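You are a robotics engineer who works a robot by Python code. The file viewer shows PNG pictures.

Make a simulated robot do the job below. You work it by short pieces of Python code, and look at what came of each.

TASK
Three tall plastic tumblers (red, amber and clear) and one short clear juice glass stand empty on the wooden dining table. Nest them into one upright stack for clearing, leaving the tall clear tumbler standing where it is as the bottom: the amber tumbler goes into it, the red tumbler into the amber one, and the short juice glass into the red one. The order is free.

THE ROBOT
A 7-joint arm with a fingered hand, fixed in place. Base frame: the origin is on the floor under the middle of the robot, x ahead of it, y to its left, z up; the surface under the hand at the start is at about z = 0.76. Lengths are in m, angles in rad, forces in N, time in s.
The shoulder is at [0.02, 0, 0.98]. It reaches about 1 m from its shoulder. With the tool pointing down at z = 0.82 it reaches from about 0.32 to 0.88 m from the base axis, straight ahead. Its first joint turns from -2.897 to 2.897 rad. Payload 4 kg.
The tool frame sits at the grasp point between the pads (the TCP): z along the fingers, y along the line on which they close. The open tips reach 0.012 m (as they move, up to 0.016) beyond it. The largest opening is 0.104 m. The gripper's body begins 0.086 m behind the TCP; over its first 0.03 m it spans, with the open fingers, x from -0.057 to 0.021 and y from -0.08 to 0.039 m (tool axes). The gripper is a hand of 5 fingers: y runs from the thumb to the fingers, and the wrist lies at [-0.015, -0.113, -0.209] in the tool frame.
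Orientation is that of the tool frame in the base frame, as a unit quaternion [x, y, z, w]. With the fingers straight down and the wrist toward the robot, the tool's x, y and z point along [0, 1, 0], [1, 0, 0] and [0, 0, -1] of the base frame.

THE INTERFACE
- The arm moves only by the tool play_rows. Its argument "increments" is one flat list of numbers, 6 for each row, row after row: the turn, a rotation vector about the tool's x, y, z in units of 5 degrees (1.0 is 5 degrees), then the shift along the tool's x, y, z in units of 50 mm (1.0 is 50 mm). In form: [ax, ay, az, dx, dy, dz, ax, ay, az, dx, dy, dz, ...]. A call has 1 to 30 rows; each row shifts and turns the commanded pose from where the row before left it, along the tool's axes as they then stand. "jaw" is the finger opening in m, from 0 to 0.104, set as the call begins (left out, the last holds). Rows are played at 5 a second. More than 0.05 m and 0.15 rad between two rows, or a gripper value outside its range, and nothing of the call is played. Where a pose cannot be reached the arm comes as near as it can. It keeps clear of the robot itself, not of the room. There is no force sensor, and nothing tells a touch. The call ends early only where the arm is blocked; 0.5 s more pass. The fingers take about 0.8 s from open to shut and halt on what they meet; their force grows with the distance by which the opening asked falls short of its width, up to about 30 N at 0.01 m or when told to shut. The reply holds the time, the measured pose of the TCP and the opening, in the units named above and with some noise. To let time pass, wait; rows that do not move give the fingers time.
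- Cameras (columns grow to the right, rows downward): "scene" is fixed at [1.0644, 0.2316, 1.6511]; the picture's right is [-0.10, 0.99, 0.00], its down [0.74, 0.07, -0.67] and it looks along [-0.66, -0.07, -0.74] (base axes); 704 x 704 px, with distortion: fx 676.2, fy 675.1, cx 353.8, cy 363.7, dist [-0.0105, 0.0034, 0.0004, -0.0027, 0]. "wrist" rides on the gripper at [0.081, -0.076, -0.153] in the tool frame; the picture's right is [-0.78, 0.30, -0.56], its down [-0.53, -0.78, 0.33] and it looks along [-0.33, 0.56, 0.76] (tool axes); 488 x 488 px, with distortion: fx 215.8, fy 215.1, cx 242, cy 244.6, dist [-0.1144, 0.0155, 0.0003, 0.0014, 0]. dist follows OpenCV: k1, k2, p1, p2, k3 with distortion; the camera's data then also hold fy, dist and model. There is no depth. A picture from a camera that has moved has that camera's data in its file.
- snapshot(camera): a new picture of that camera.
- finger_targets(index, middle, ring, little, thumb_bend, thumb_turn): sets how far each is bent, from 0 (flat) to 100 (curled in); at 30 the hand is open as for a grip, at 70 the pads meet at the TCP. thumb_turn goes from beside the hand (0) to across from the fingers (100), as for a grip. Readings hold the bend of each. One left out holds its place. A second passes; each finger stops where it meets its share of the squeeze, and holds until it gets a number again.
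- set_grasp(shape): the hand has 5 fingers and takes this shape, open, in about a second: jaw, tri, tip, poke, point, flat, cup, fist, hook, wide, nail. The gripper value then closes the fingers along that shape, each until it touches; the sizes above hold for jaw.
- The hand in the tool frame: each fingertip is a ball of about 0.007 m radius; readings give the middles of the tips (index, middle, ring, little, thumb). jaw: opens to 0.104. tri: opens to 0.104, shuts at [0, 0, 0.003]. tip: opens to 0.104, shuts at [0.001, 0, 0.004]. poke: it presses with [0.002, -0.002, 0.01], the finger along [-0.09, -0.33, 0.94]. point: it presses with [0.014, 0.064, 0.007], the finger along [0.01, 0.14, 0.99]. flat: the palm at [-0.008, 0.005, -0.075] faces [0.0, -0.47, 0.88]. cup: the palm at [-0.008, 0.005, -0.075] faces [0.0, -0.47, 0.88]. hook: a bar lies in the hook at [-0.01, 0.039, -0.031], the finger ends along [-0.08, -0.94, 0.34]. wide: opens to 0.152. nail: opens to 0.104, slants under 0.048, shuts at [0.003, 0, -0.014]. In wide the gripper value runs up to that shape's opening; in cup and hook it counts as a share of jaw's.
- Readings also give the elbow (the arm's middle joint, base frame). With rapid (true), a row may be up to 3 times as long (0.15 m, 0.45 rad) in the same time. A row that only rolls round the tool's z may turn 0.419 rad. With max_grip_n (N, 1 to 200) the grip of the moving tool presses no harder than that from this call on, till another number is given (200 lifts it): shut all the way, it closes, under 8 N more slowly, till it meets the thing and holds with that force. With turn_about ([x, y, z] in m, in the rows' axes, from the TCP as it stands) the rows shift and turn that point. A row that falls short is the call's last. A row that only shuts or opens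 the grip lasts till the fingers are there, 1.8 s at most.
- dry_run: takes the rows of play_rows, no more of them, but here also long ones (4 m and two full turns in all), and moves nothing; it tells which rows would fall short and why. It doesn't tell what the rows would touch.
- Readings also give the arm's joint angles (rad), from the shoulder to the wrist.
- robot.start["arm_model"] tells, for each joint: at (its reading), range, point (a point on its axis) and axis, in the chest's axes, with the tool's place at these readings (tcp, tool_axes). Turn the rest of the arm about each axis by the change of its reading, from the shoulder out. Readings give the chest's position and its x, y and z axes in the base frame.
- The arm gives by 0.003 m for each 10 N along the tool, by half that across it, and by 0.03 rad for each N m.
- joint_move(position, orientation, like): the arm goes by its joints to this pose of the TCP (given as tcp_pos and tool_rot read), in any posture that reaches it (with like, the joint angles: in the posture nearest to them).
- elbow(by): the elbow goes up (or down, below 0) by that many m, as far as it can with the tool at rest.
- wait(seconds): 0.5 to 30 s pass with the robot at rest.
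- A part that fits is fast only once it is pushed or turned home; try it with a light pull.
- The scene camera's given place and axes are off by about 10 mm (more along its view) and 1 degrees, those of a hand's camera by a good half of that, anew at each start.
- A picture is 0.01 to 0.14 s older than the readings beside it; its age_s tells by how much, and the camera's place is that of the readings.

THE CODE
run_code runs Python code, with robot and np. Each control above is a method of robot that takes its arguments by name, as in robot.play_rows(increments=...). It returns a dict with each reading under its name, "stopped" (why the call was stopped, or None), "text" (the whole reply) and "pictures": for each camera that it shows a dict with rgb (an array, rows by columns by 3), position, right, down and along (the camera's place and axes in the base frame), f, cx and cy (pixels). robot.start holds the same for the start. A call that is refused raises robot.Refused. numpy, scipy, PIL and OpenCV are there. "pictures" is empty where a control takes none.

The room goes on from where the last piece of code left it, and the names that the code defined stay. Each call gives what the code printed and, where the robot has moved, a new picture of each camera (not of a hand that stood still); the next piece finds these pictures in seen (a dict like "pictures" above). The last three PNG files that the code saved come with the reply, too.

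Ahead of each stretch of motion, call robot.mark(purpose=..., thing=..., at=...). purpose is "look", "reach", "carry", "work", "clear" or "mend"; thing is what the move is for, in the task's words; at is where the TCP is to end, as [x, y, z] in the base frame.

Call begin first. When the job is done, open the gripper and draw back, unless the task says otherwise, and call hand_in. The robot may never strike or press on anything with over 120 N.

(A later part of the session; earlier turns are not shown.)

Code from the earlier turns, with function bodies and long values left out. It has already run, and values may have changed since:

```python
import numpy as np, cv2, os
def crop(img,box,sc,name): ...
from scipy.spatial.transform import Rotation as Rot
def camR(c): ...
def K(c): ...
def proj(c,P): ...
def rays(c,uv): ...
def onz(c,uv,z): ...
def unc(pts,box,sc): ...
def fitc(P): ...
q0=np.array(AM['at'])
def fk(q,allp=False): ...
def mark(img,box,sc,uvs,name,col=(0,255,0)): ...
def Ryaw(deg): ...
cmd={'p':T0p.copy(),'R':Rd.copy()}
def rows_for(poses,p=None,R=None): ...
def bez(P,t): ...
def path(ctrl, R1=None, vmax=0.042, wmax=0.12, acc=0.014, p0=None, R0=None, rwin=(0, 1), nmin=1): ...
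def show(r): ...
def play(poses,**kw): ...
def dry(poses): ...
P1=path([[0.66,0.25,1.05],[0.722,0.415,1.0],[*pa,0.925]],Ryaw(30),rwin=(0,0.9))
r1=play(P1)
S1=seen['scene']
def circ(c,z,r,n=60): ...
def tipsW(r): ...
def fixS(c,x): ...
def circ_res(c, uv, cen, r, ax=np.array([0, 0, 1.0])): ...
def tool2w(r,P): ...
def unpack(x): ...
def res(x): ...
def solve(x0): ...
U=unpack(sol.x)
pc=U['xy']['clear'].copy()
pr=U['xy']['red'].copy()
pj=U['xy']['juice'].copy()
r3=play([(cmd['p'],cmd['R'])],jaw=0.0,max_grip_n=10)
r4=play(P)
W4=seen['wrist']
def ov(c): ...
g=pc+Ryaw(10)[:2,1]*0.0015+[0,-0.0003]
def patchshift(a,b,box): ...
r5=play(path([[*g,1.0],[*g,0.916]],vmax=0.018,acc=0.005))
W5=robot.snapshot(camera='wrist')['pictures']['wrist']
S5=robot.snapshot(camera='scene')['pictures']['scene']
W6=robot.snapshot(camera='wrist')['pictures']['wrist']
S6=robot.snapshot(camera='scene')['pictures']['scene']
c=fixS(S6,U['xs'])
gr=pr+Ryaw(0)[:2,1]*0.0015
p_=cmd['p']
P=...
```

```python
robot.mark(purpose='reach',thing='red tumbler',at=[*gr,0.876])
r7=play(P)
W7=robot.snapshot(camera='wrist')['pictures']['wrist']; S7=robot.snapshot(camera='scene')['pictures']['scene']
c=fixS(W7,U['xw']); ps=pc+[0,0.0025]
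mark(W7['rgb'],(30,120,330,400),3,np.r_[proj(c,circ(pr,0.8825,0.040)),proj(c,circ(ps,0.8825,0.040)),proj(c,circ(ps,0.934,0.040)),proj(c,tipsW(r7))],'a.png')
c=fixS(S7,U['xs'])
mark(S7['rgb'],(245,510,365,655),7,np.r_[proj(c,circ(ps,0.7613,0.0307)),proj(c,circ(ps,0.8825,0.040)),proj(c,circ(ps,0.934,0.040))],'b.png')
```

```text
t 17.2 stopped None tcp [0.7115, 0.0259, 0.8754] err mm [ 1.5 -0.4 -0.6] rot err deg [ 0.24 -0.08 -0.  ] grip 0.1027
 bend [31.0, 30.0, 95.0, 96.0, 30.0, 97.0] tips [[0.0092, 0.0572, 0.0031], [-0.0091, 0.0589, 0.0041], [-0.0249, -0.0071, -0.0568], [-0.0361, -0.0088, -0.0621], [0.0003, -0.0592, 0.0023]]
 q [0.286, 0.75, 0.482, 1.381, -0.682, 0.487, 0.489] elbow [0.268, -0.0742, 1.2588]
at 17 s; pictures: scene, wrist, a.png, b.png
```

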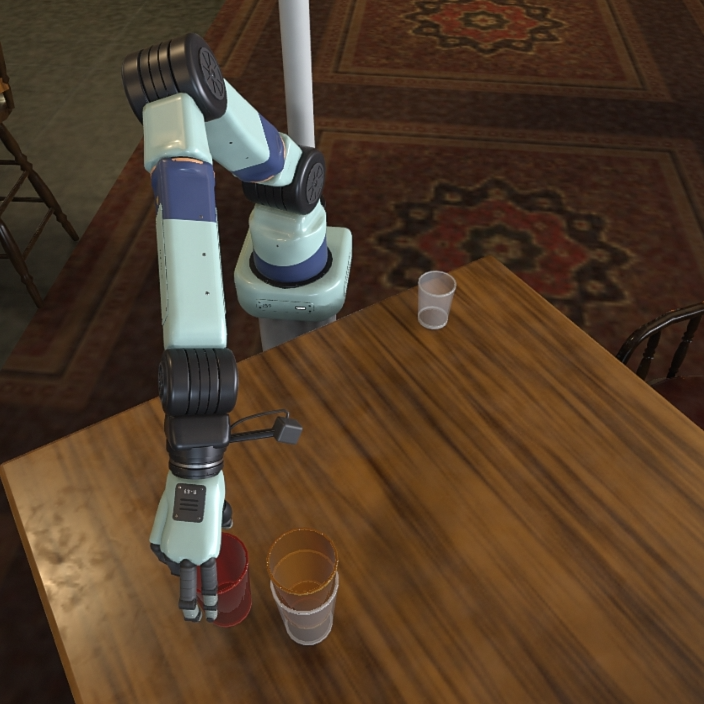

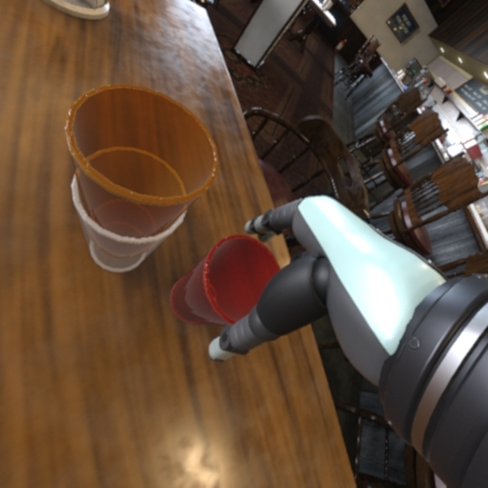

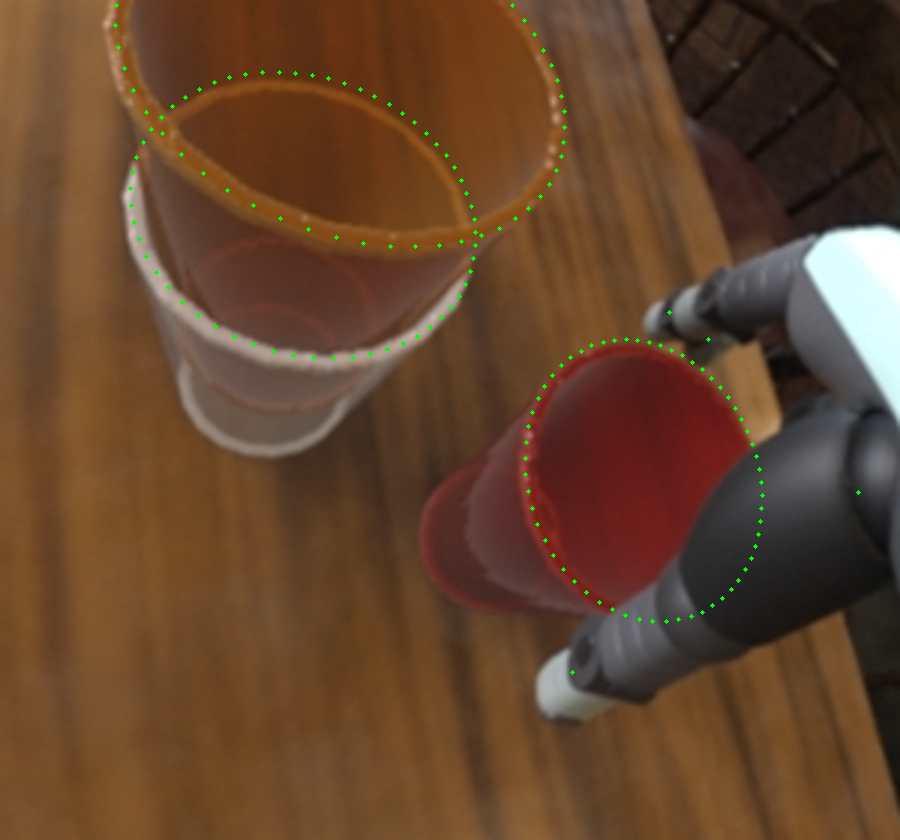

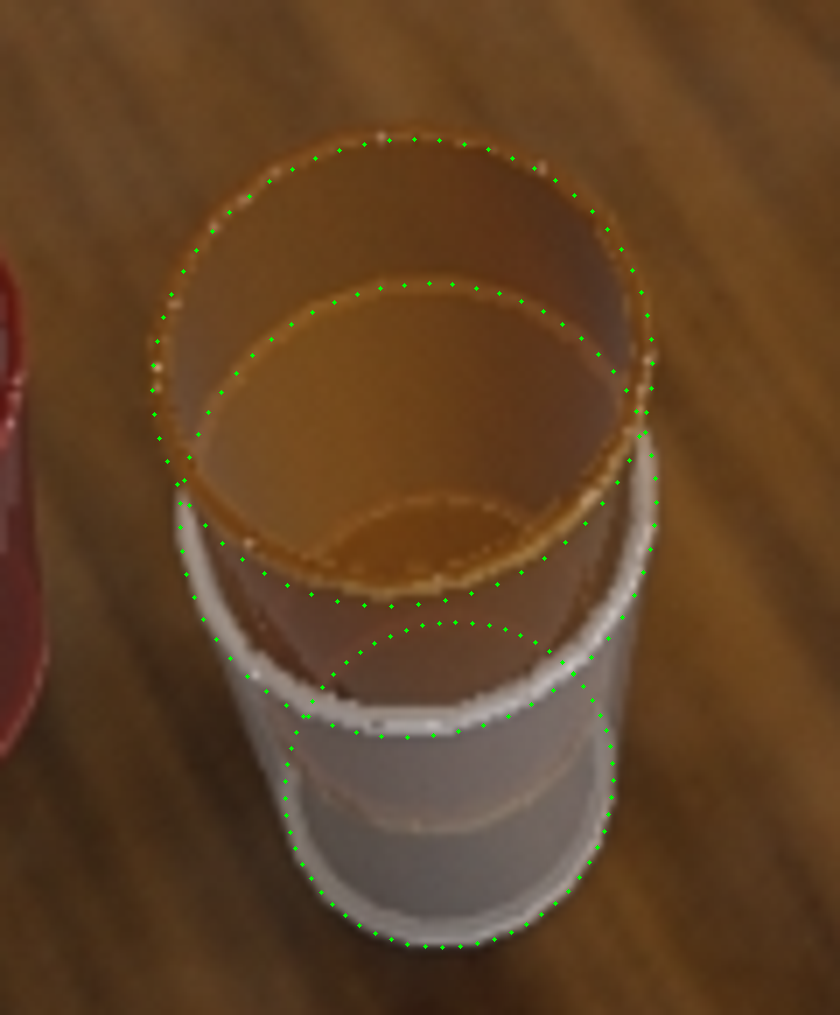

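```python
r8=play([(cmd['p'],cmd['R'])],jaw=0.0,max_grip_n=10)
W8=robot.snapshot(camera='wrist')['pictures']['wrist']
c=fixS(W8,U['xw'])
mark(W8['rgb'],(145,195,325,385),5,np.r_[proj(c,circ(pr,0.8825,0.040)),proj(c,circ(pr,0.7613,0.031)),proj(c,tipsW(r8))],'a.png')
crop(W8['rgb'],(50,70,240,290),5,'b.png')
ps=np.array([0.7207,0.137])
g=ps+Ryaw(0)[:2,1]*0.002
p_=cmd['p']
P=path([[*p_[:2],1.0],[*p_[:2],1.06],[*p_[:2],1.09],[*p_[:2],1.10],[*g,1.095],[*g,1.07]],vmax=0.03,acc=0.009)
for p,_ in P: print(p.round(4), round(np.linalg.norm(p[:2]-ps),3), round(p[2]-0.1142,4))
```

```text
t 18.6 stopped None tcp [0.7094, 0.028, 0.8759] err mm [-0.6  1.7 -0.1] rot err deg [ 0.24 -0.08 -0.  ] grip 0.0764
 bend [33.0, 42.0, 95.0, 97.0, 43.0, 99.0] tips [[0.0086, 0.0545, 0.0039], [-0.0085, 0.0423, 0.0042], [-0.0249, -0.0071, -0.0568], [-0.0361, -0.0088, -0.0621], [-0.0001, -0.0427, 0.0031]]
 q [0.284, 0.75, 0.48, 1.382, -0.684, 0.485, 0.49] elbow [0.268, -0.0742, 1.2588]
[0.71   0.0263 0.8848] 0.111 0.7706
[0.71   0.0263 0.9023] 0.111 0.7881
[0.71   0.0263 0.9287] 0.111 0.8145
[0.71   0.0263 0.958 ] 0.111 0.8438
[0.71   0.0264 0.9872] 0.111 0.873
[0.71   0.027  1.0165] 0.111 0.9023
[0.7103 0.0291 1.0457] 0.108 0.9315
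[0.7113 0.0381 1.0732] 0.099 0.959
[0.7141 0.0623 1.0881] 0.075 0.9739
[0.7174 0.0913 1.0894] 0.046 0.9752
[0.7204 0.117  1.0847] 0.02 0.9705
[0.7222 0.1327 1.0773] 0.005 0.9631
[0.7227 0.137  1.07  ] 0.002 0.9558
at 19 s; pictures: scene, wrist, a.png, b.png
```

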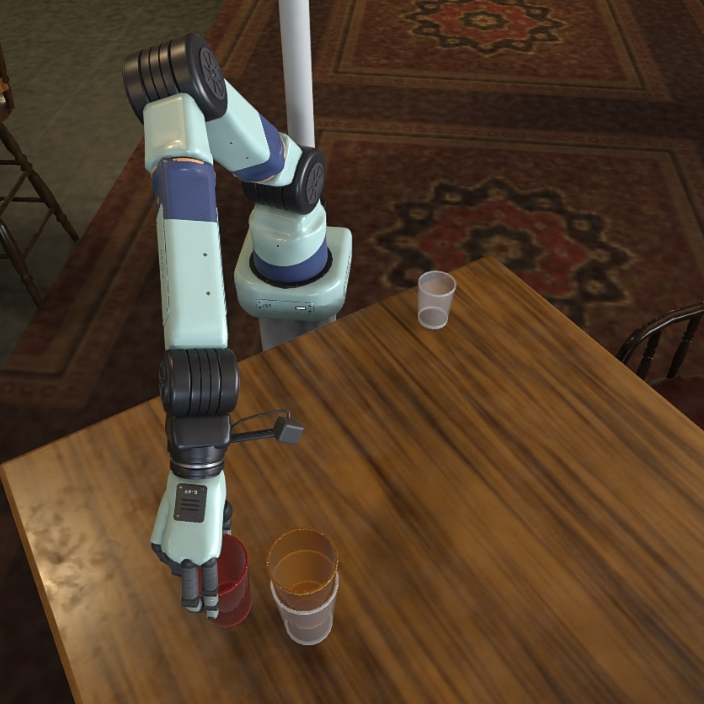

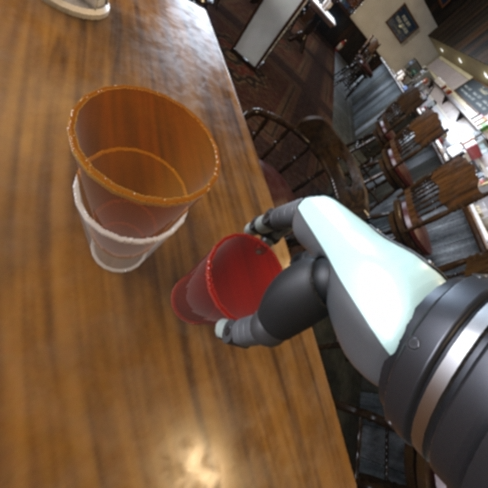

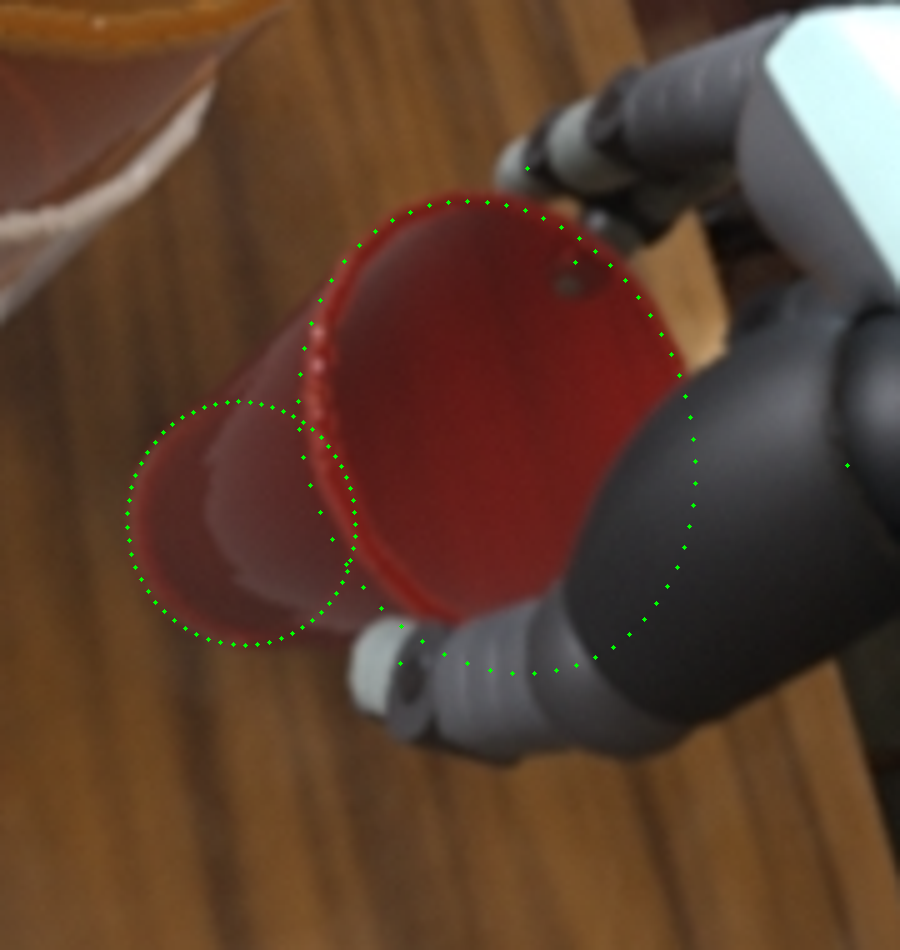

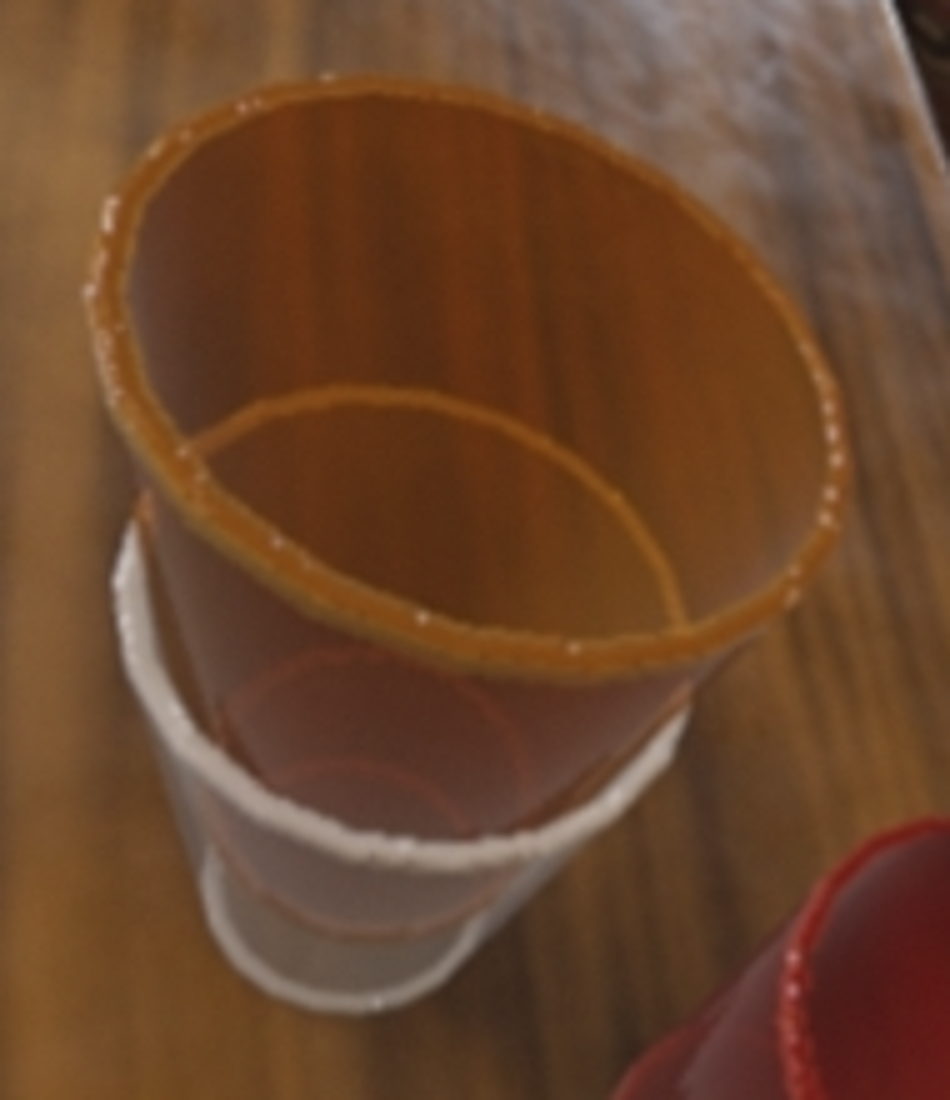

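```python
r9=robot.wait(seconds=0.6); show(r9)
W9=robot.snapshot(camera='wrist')['pictures']['wrist']
c=fixS(W9,U['xw'])
mark(W9['rgb'],(145,195,325,385),5,np.r_[proj(c,circ(pr,0.8825,0.040)),proj(c,circ(pr,0.7613,0.031)),proj(c,tipsW(r9))],'a.png')
```

```text
t 19.2 stopped None tcp [0.7094, 0.028, 0.8759] err mm [-0.6  1.7 -0.1] rot err deg [ 0.24 -0.08 -0.  ] grip 0.0759
 bend [36.0, 42.0, 99.0, 100.0, 44.0, 99.0] tips [[0.0076, 0.0486, 0.0049], [-0.0085, 0.0423, 0.0042], [-0.0251, -0.0062, -0.0604], [-0.0355, -0.0073, -0.0674], [0.001, -0.041, 0.0029]]
 q [0.284, 0.75, 0.48, 1.382, -0.684, 0.487, 0.49] elbow [0.268, -0.0742, 1.2588]
at 19 s; pictures: scene, wrist, a.png
```

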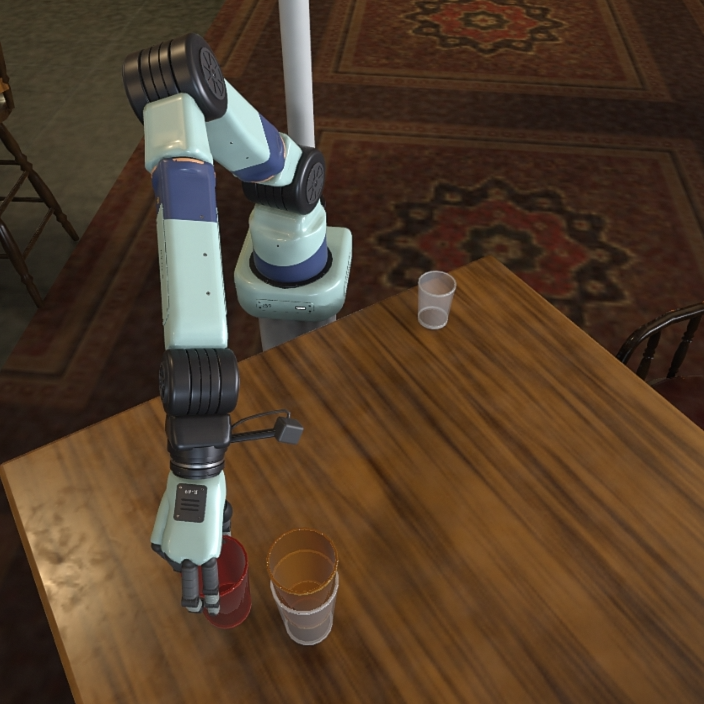

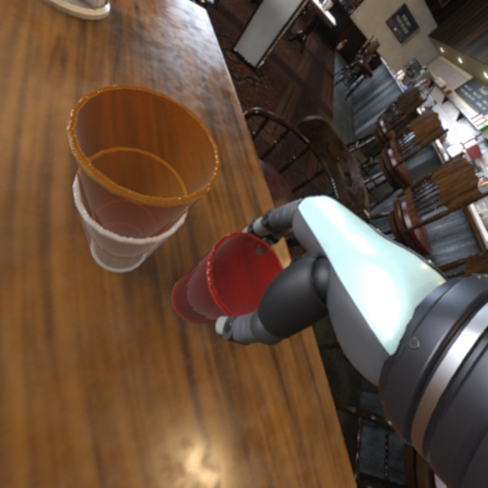

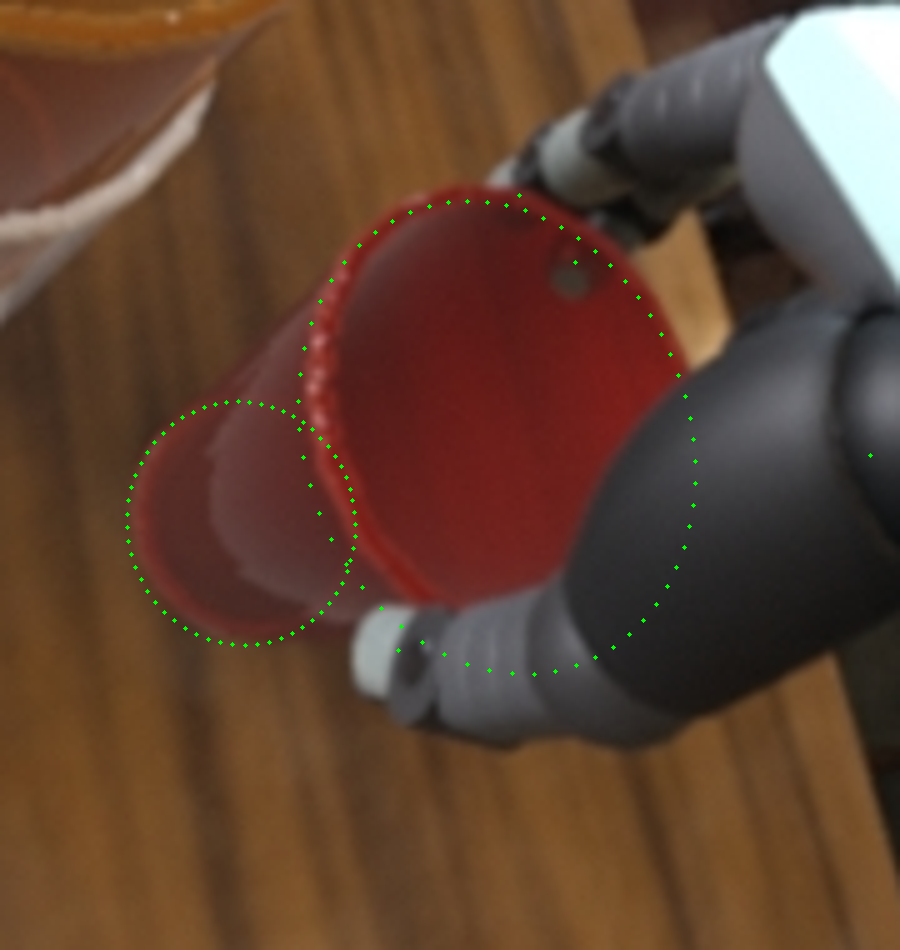

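```python
r9=robot.wait(seconds=0.6); show(r9)
W9=robot.snapshot(camera='wrist')['pictures']['wrist']
c=fixS(W9,U['xw'])
mark(W9['rgb'],(145,195,325,385),5,np.r_[proj(c,circ(pr,0.8825,0.040)),proj(c,circ(pr,0.7613,0.031)),proj(c,tipsW(r9))],'a.png')
```

```text
t 19.8 stopped None tcp [0.7094, 0.028, 0.8758] err mm [-0.6  1.7 -0.2] rot err deg [ 0.24 -0.08 -0.  ] grip 0.0754
 bend [36.0, 42.0, 100.0, 100.0, 44.0, 99.0] tips [[0.0087, 0.0503, 0.005], [-0.0091, 0.044, 0.0041], [-0.0251, -0.0063, -0.0644], [-0.037, -0.006, -0.0711], [0.001, -0.041, 0.0029]]
 q [0.283, 0.75, 0.48, 1.382, -0.684, 0.485, 0.49] elbow [0.2678, -0.073, 1.2582]
at 20 s; pictures: scene, wrist, a.png
```

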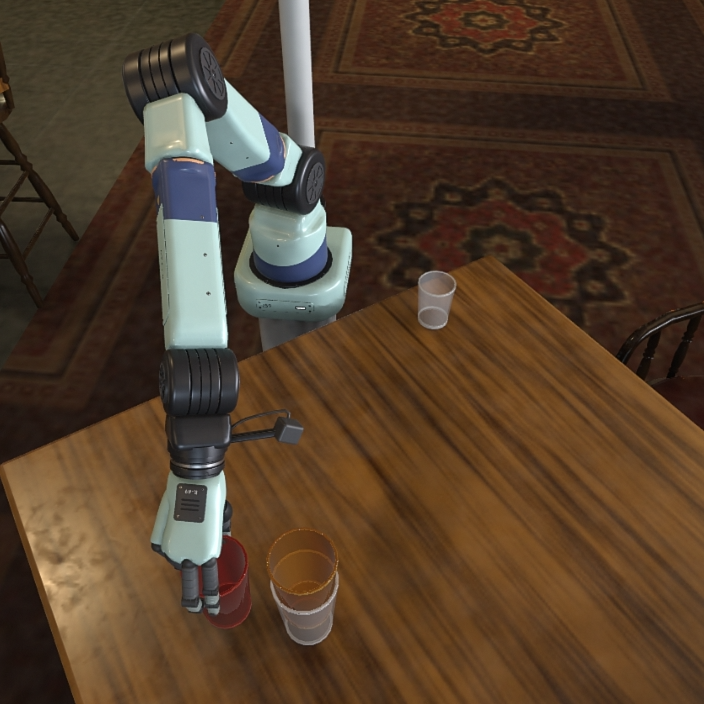

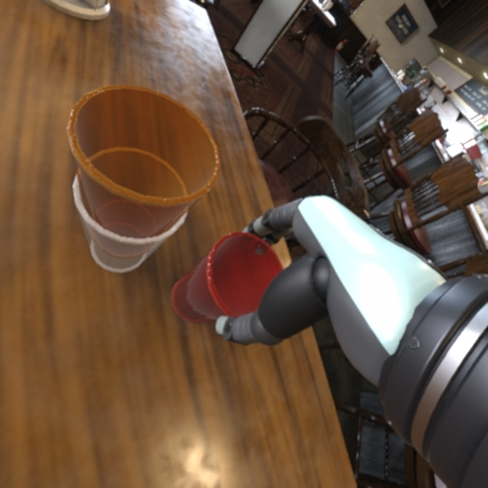

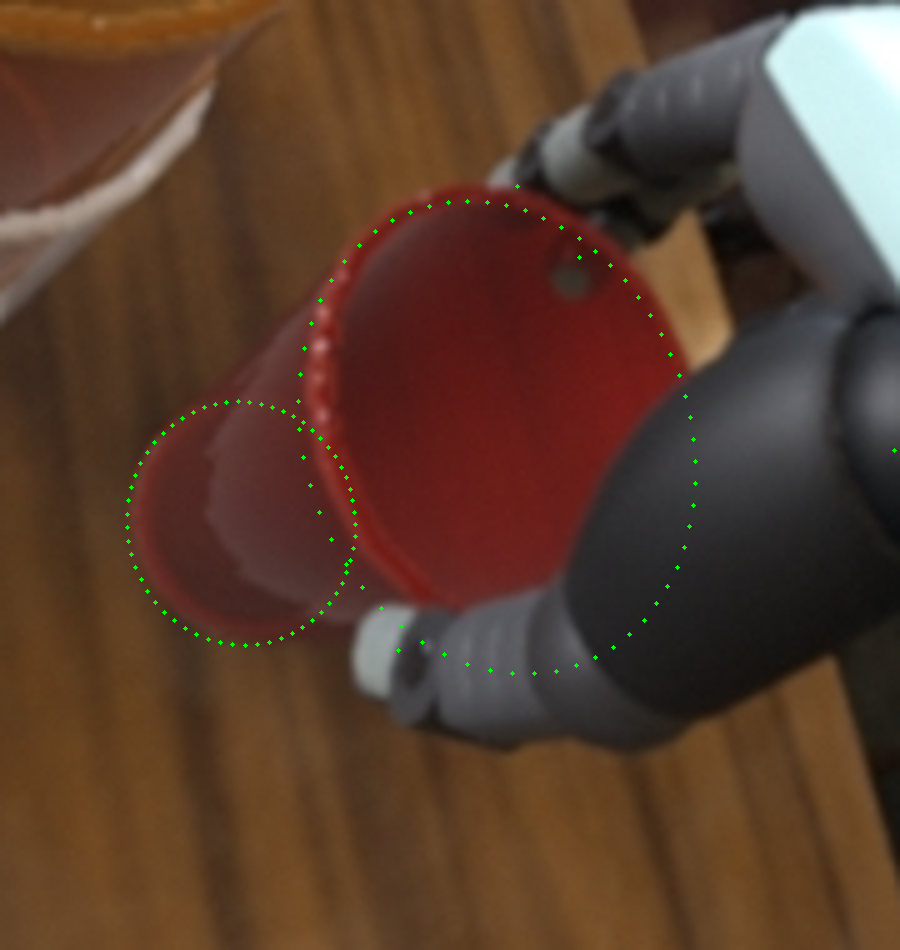

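```python
g=ps-np.array([0.002,-0.001])
robot.mark(purpose='carry',thing='red tumbler',at=[*g,0.98])
p_=cmd['p']
P=path([[*p_[:2],1.0],[*p_[:2],1.06],[*p_[:2],1.09],[*p_[:2],1.10],[*g,1.095],[*g,1.071]],vmax=0.028,acc=0.007)
r10=play(P)
W10=robot.snapshot(camera='wrist')['pictures']['wrist']; S10=robot.snapshot(camera='scene')['pictures']['scene']
h=tool2w(r10,[-0.001,0.002,0])[0]
def ov(c): return np.r_[proj(c,circ(ps,0.935,0.040)),proj(c,circ(h,h[2]+0.0067,0.040)),proj(c,circ(h,h[2]-0.1145,0.0307,30))]
mark(W10['rgb'],(135,220,295,390),6,ov(fixS(W10,U['xw'])),'a.png')
mark(S10['rgb'],(240,450,355,655),5,ov(fixS(S10,U['xs'])),'b.png')
```

```text
t 23.3 stopped None tcp [0.7196, 0.1383, 1.0702] err mm [ 0.9  0.3 -0.8] rot err deg [ 0.08 -0.08 -0.  ] grip 0.0747
 bend [36.0, 42.0, 100.0, 100.0, 45.0, 100.0] tips [[0.0087, 0.0495, 0.0052], [-0.0091, 0.044, 0.0041], [-0.0248, -0.004, -0.0649], [-0.037, -0.005, -0.0711], [-0.0009, -0.0417, 0.0026]]
 q [0.091, 0.667, 0.588, 0.99, -0.627, 0.981, 0.476] elbow [0.2547, -0.0198, 1.2803]
at 23 s; pictures: scene, wrist, a.png, b.png
```

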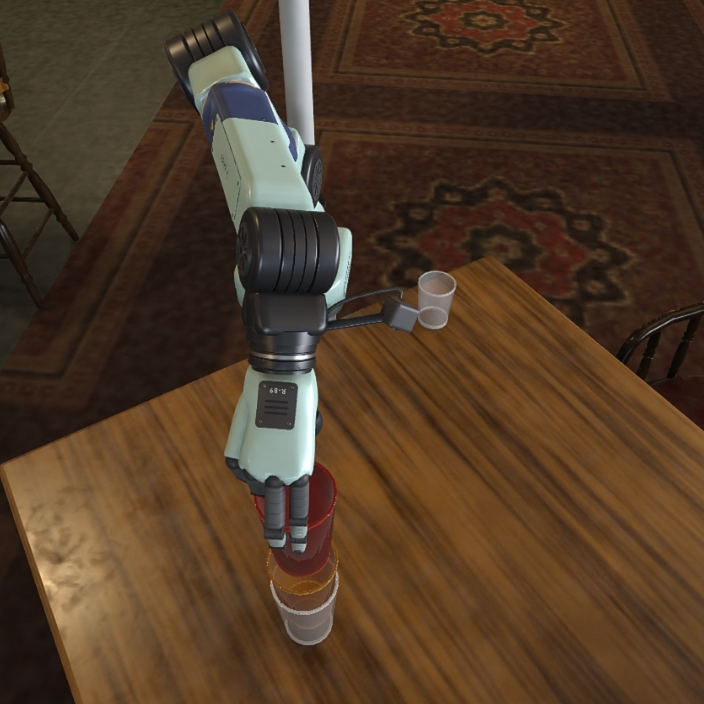

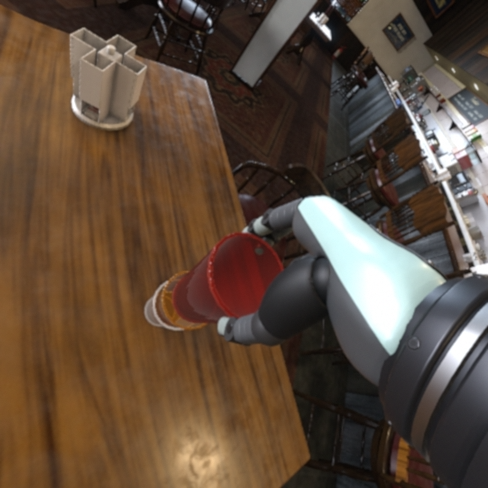

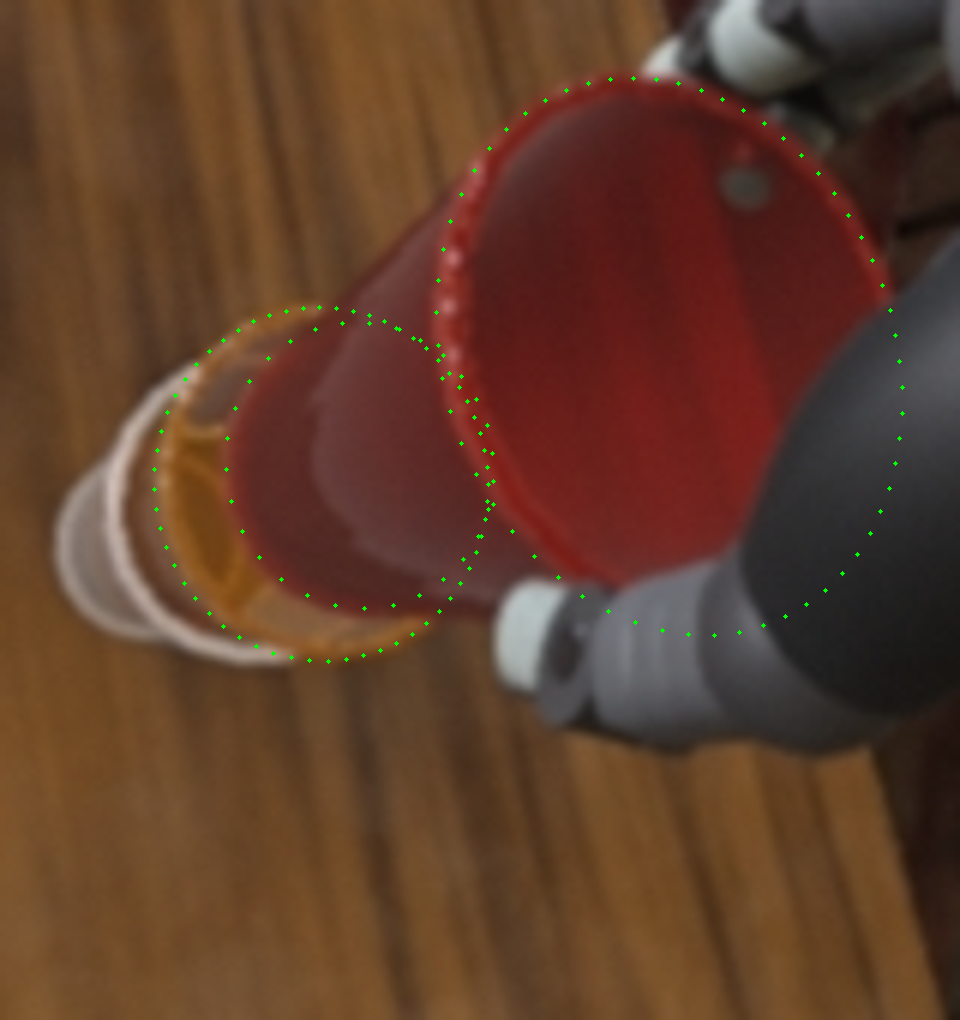

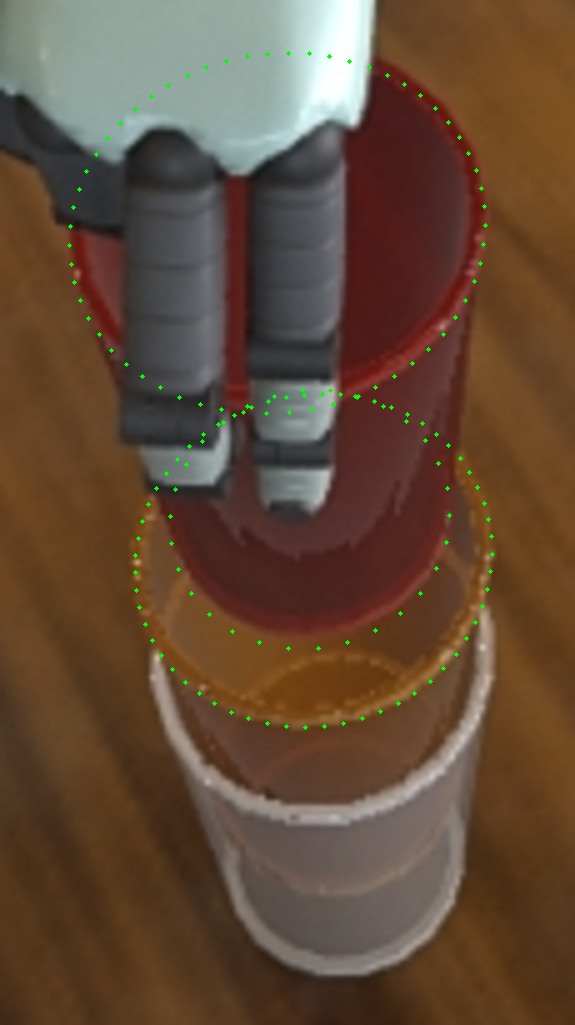

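```python
g=cmd['p'][:2]+[0.001,0]
r11=play(path([[*g,1.05],[*g,0.979]],vmax=0.016,acc=0.004))
W11=robot.snapshot(camera='wrist')['pictures']['wrist']; S11=robot.snapshot(camera='scene')['pictures']['scene']
print(patchshift(W10['rgb'],W11['rgb'],(204,255,222,310)))
def ov2(c): return np.r_[proj(c,circ(ps,0.935,0.040)),proj(c,circ(ps,0.987,0.040)),proj(c,circ(ps,0.8825,0.040)),proj(c,circ(ps,0.7613,0.0307,30))]
mark(W11['rgb'],(135,220,295,390),6,ov2(fixS(W11,U['xw'])),'a.png')
mark(S11['rgb'],(240,480,355,655),6,ov2(fixS(S11,U['xs'])),'b.png')
```

```text
t 25.4 stopped None tcp [0.7206, 0.1374, 0.9822] err mm [ 0.9 -0.6  3.2] rot err deg [ 0.24 -0.24 -0.  ] grip 0.0755
 bend [36.0, 42.0, 100.0, 100.0, 44.0, 99.0] tips [[0.0087, 0.0495, 0.0052], [-0.0072, 0.043, 0.0043], [-0.0248, -0.004, -0.0649], [-0.037, -0.005, -0.0711], [-0.0005, -0.0406, 0.003]]
 q [0.101, 0.703, 0.545, 1.164, -0.693, 0.782, 0.581] elbow [0.2624, -0.0243, 1.2713]
(array([-0.2, -1.2]), 0.94)
at 25 s; pictures: scene, wrist, a.png, b.png
```

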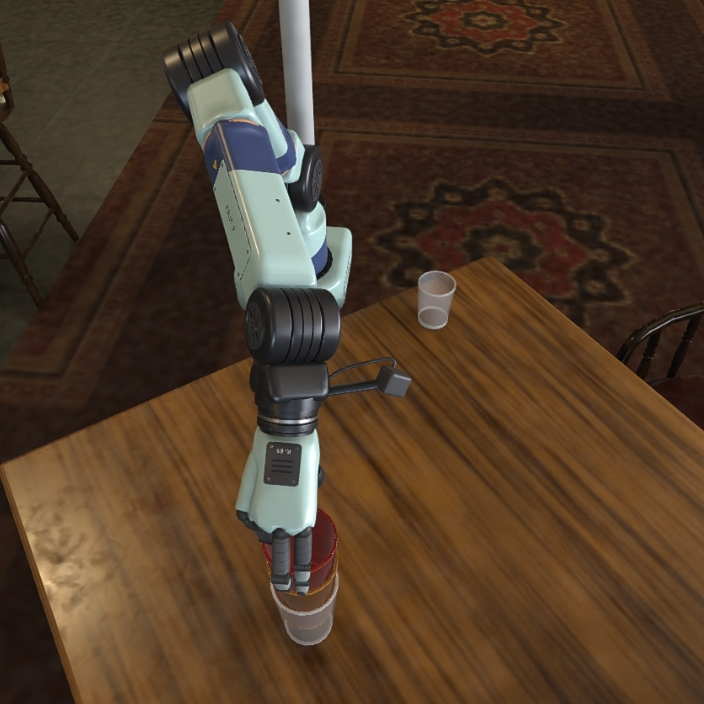

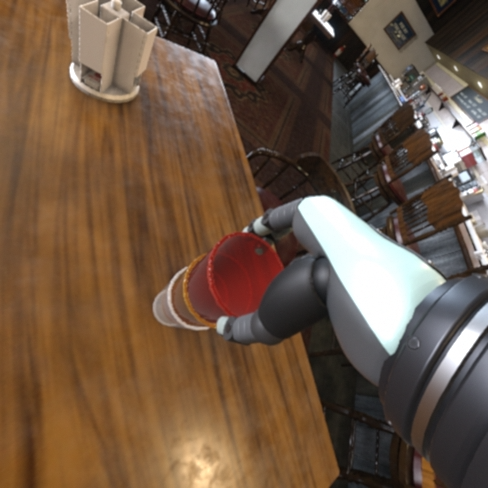

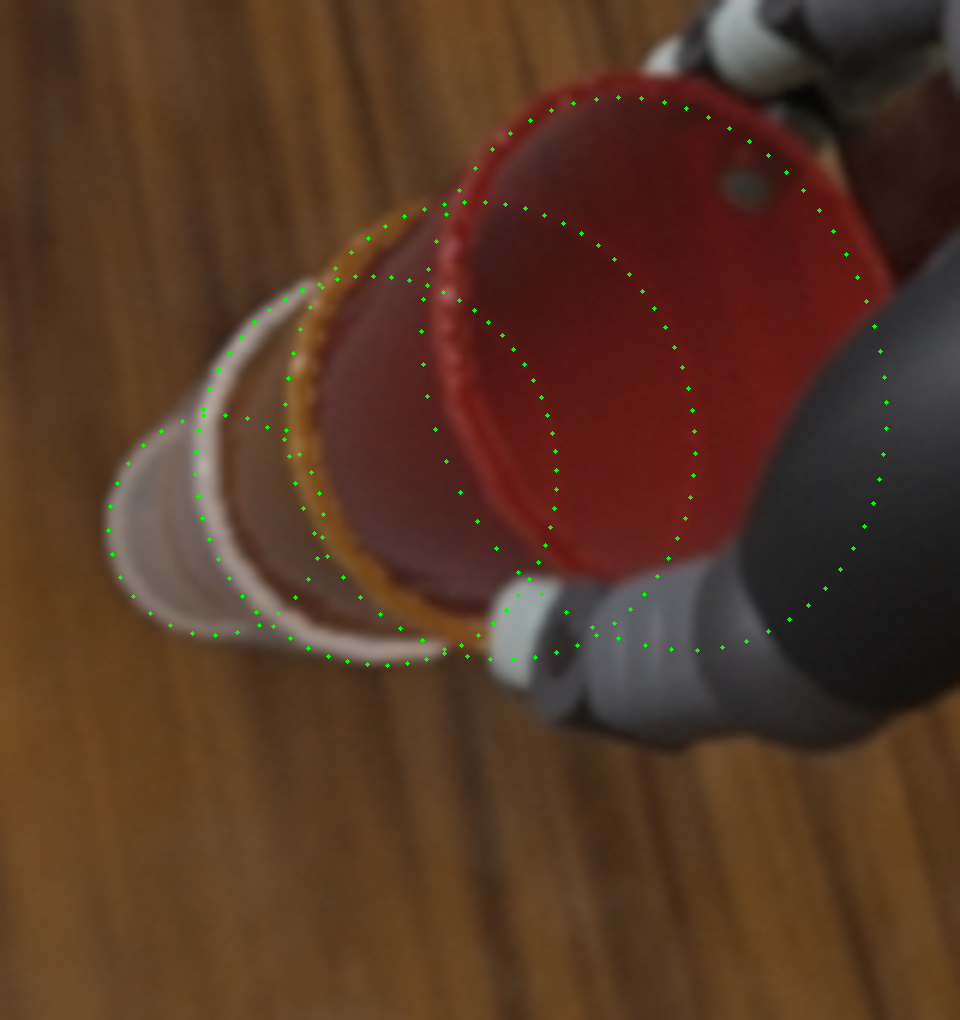

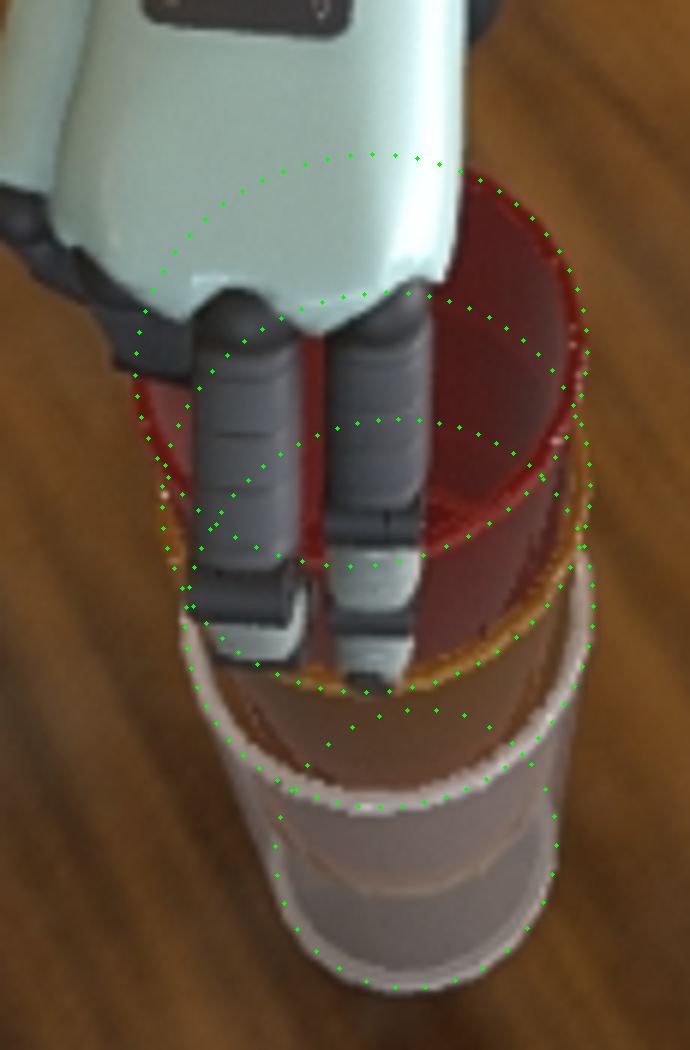

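```python
robot.mark(purpose='clear',thing='red tumbler',at=[*cmd['p'][:2],1.03])
r12=play([(cmd['p']+[0,0,0.002],cmd['R']),(cmd['p']+[0,0,0.004],cmd['R'])],jaw=0.104)
def ik(q,p,R,it=30):
    q=np.array(q,float)
    for _ in range(it):
        pp,RR,pts,axs=fk(q,True); e=np.r_[p-pp,Rot.from_matrix(R@RR.T).as_rotvec()*0.3]
        J=np.r_[np.cross(axs,pp-pts).T,axs.T*0.3]; q=q+J.T@np.linalg.solve(J@J.T+1e-4*np.eye(6),e)
    return q
p_=cmd['p']
for yaw in (0,20,40,60):
    P=path([[*p_[:2],1.08],[*p_[:2],1.10],[0.45,0.28,1.04],[*pj,1.0],[*pj,0.89]],Ryaw(yaw),vmax=0.044,acc=0.012,rwin=(0.1,0.9))
    q=r12['joint angles']; Q=[]
    for p,R in P: q=ik(q,p,R); Q.append(q)
    q=ik(q,np.r_[pj,0.844],Ryaw(yaw)); Q=np.array(Q)
    print(yaw,len(P),q.round(2),'travel',np.abs(np.diff(Q,axis=0)).sum(0).round(2),'pts',fk(q,True)[2][[3,5]].round(2))
    print(robot.dry_run(increments=rows_for(P+[(np.r_[pj,0.844],Ryaw(yaw))]))['text'][:200])
for p,_ in P[:6]: print(p.round(4))
```

```text
t 26.4 stopped None tcp [0.7193, 0.1377, 0.984] err mm [-0.4 -0.3  1. ] rot err deg [ 0.24 -0.08  0.08] grip 0.0968
 bend [32.0, 30.0, 98.0, 99.0, 34.0, 98.0] tips [[0.0089, 0.0578, 0.0035], [-0.0083, 0.06, 0.0037], [-0.0251, -0.0059, -0.06], [-0.0367, -0.0087, -0.0666], [-0.0005, -0.0586, 0.0026]]
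 q [0.103, 0.702, 0.546, 1.164, -0.691, 0.785, 0.578] elbow [0.264, -0.0266, 1.2695]
0 20 [ 0.35 -0.38  1.81  2.38 -0.46  0.66  1.86] travel [0.47 1.07 0.9  1.29 0.33 0.36 1.25] pts [[-0.11  0.05  1.33]
 [ 0.02  0.27  1.05]]
every row is in reach
fingertips at the last pose, as now bent (base frame): [[0.188, 0.296, 0.841], [0.189, 0.278, 0.84], [0.124, 0.262, 0.901], [0.122, 0.25, 0.907], [0.07, 0.287, 0.842]]
20 20 [ 0.17 -0.58  1.51  2.49  0.04  0.35  1.05] travel [0.46 1.27 0.69 1.38 0.71 0.5  0.51] pts [[-0.18  0.04  1.3 ]
 [ 0.03  0.23  1.05]]
every row is in reach
fingertips at the last pose, as now bent (base frame): [[0.182, 0.315, 0.841], [0.189, 0.298, 0.84], [0.133, 0.261, 0.901], [0.135, 0.249, 0.907], [0.074, 0.266, 0.842]]
40 20 [ 0.12 -0.46  1.38  2.56  0.52  0.15  0.16] travel [0.76 1.32 0.73 1.45 1.19 0.65 0.76] pts [[-0.15  0.02  1.32]
 [ 0.05  0.2   1.05]]
every row is in reach
fingertips at the last pose, as now bent (base frame): [[0.169, 0.331, 0.841], [0.181, 0.318, 0.84], [0.142, 0.264, 0.901], [0.148, 0.254, 0.907], [0.084, 0.249, 0.842]]
60 20 [-0.34 -0.14  0.84  2.59  1.23  0.   -1.07] travel [1.12 1.33 0.92 1.48 1.72 0.72 1.45] pts [[-0.03 -0.02  1.36]
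 [ 0.09  0.18  1.05]]
every row is in reach
fingertips at the last pose, as now bent (base frame): [[0.152, 0.342, 0.841], [0.168, 0.333, 0.84], [0.149, 0.269, 0.901], [0.158, 0.261, 0.907], [0.1, 0.235, 0.842]]
[0.7197 0.138  0.9943]
[0.7184 0.1386 1.0169]
[0.7053 0.1447 1.0468]
[0.6701 0.1597 1.0613]
[0.6314 0.1745 1.0633]
[0.5924 0.1884 1.0609]
at 27 s; pictures: scene, wrist
```

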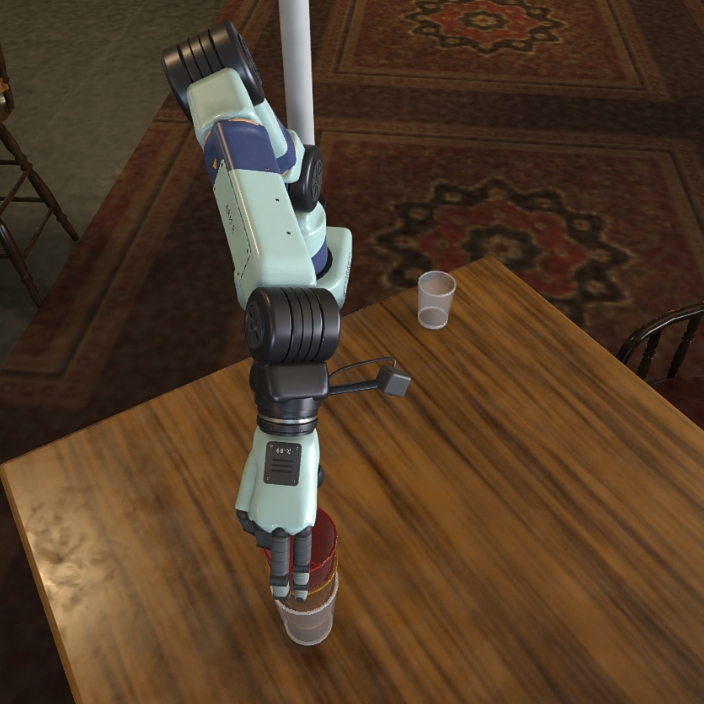

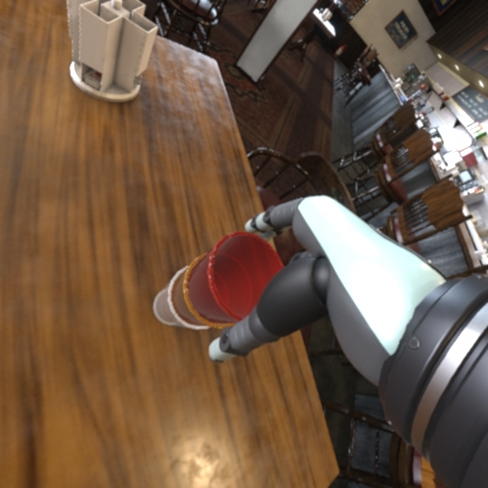

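```python
q=q0.copy()
for p,R in P1: q=ik(q,p,R)
print(q.round(3),r1['joint angles'])
q=np.array(r3['joint angles'])
for p,R in path([[0.721,0.4165,0.97],[0.715,0.36,1.05],[0.72,0.2,1.04],[0.7226,0.1344,1.018]],Ryaw(10),vmax=0.034,acc=0.009,rwin=(0.1,0.95),p0=np.array([0.721,0.4165,0.875]),R0=Ryaw(30)): q=ik(q,p,R)
print(q.round(3),r4['joint angles'])
d=robot.dry_run(increments=rows_for(P)); print({k:v for k,v in d.items() if k!='pictures'})
mark(S1['rgb'],(200,0,400,360),3,np.r_[proj(fixS(S1,U['xs']),[[-0.19,0,z] for z in np.arange(0.8,1.6,0.05)]),proj(fixS(S1,U['xs']),circ([0.02,0],0.79,0.07,20))],'a.png')
for yaw in (0,20,40):
    P=path([[*p_[:2],1.08],[*p_[:2],1.10],[0.45,0.28,1.04],[*pj,1.0],[*pj,0.89]],Ryaw(yaw),vmax=0.044,acc=0.012,rwin=(0.1,0.9))
    q=r12['joint angles']
    print(yaw)
    for i,(p,R) in enumerate(P):
        q=ik(q,p,R)
        if i%3==1: print(i,p.round(2),q.round(2),fk(q,True)[2][3].round(2))
```

```text
[-0.321  1.116  0.689  0.606 -0.738  0.902  0.215] [-0.335, 1.108, 0.641, 0.607, -0.693, 0.892, 0.213]
[ 0.189  0.717  0.674  1.086 -0.606  0.842  0.302] [0.185, 0.714, 0.663, 1.087, -0.59, 0.836, 0.291]
{'stopped': None, 'text': 'every row is in reach\nfingertips at the last pose, as now bent (base frame): [[0.152, 0.342, 0.887], [0.168, 0.333, 0.886], [0.149, 0.269, 0.947], [0.158, 0.261, 0.953], [0.1, 0.235, 0.888]]', 'every row is in reach': '', 'fingertips at the last pose, as now bent (base frame)': [[0.152, 0.342, 0.887], [0.168, 0.333, 0.886], [0.149, 0.269, 0.947], [0.158, 0.261, 0.953], [0.1, 0.235, 0.888]]}
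0
1 [0.72 0.14 1.02] [ 0.1   0.68  0.57  1.11 -0.67  0.86  0.54] [ 0.26 -0.02  1.27]
4 [0.63 0.17 1.06] [ 0.1   0.45  0.61  1.33 -0.63  0.89  0.64] [ 0.19 -0.02  1.32]
7 [0.51 0.21 1.05] [ 0.08  0.2   0.64  1.66 -0.59  0.82  0.82] [ 0.09 -0.01  1.35]
10 [0.4  0.24 1.03] [ 0.01 -0.04  0.71  1.93 -0.54  0.8   1.  ] [0.01 0.   1.36]
13 [0.28 0.27 1.  ] [-0.1  -0.24  0.83  2.13 -0.46  0.83  1.21] [-0.07 -0.01  1.35]
16 [0.17 0.28 0.94] [-0.17 -0.35  1.1   2.27 -0.4   0.88  1.51] [-0.11 -0.02  1.34]
19 [0.13 0.29 0.89] [ 0.02 -0.33  1.46  2.34 -0.44  0.8   1.75] [-0.1   0.    1.34]
20
1 [0.72 0.14 1.02] [ 0.1   0.68  0.57  1.11 -0.67  0.86  0.54] [ 0.26 -0.02  1.27]
4 [0.63 0.17 1.06] [ 0.13  0.45  0.63  1.33 -0.6   0.87  0.58] [ 0.19 -0.02  1.32]
7 [0.51 0.21 1.05] [ 0.17  0.19  0.71  1.67 -0.51  0.76  0.64] [ 0.09 -0.01  1.35]
10 [0.4  0.24 1.03] [ 0.16 -0.08  0.78  1.96 -0.33  0.67  0.63] [-0.01  0.    1.36]
13 [0.28 0.27 1.  ] [ 0.02 -0.34  0.81  2.18 -0.14  0.64  0.65] [-0.11  0.    1.34]
16 [0.17 0.28 0.94] [-0.13 -0.53  0.97  2.35 -0.02  0.62  0.8 ] [-0.17 -0.02  1.31]
19 [0.13 0.29 0.89] [-0.04 -0.57  1.24  2.44  0.03  0.51  0.96] [-0.19 -0.01  1.3 ]
40
1 [0.72 0.14 1.02] [ 0.1   0.68  0.57  1.11 -0.67  0.86  0.54] [ 0.26 -0.02  1.27]
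4 [0.63 0.17 1.06] [ 0.16  0.46  0.66  1.33 -0.58  0.86  0.52] [ 0.19 -0.03  1.32]
7 [0.51 0.21 1.05] [ 0.27  0.2   0.79  1.68 -0.42  0.72  0.45] [ 0.09 -0.02  1.35]
10 [0.4  0.24 1.03] [ 0.33 -0.11  0.87  1.97 -0.02  0.61  0.17] [-0.02  0.01  1.36]
13 [0.28 0.27 1.  ] [ 0.1  -0.37  0.77  2.21  0.29  0.58 -0.03] [-0.12  0.01  1.33]
16 [0.17 0.28 0.94] [-0.13 -0.56  0.84  2.41  0.44  0.52 -0.  ] [-0.18 -0.03  1.3 ]
19 [0.13 0.29 0.89] [-0.09 -0.57  1.08  2.51  0.5   0.37  0.12] [-0.18 -0.02  1.3 ]
at 27 s; pictures: scene, wrist, a.png
```

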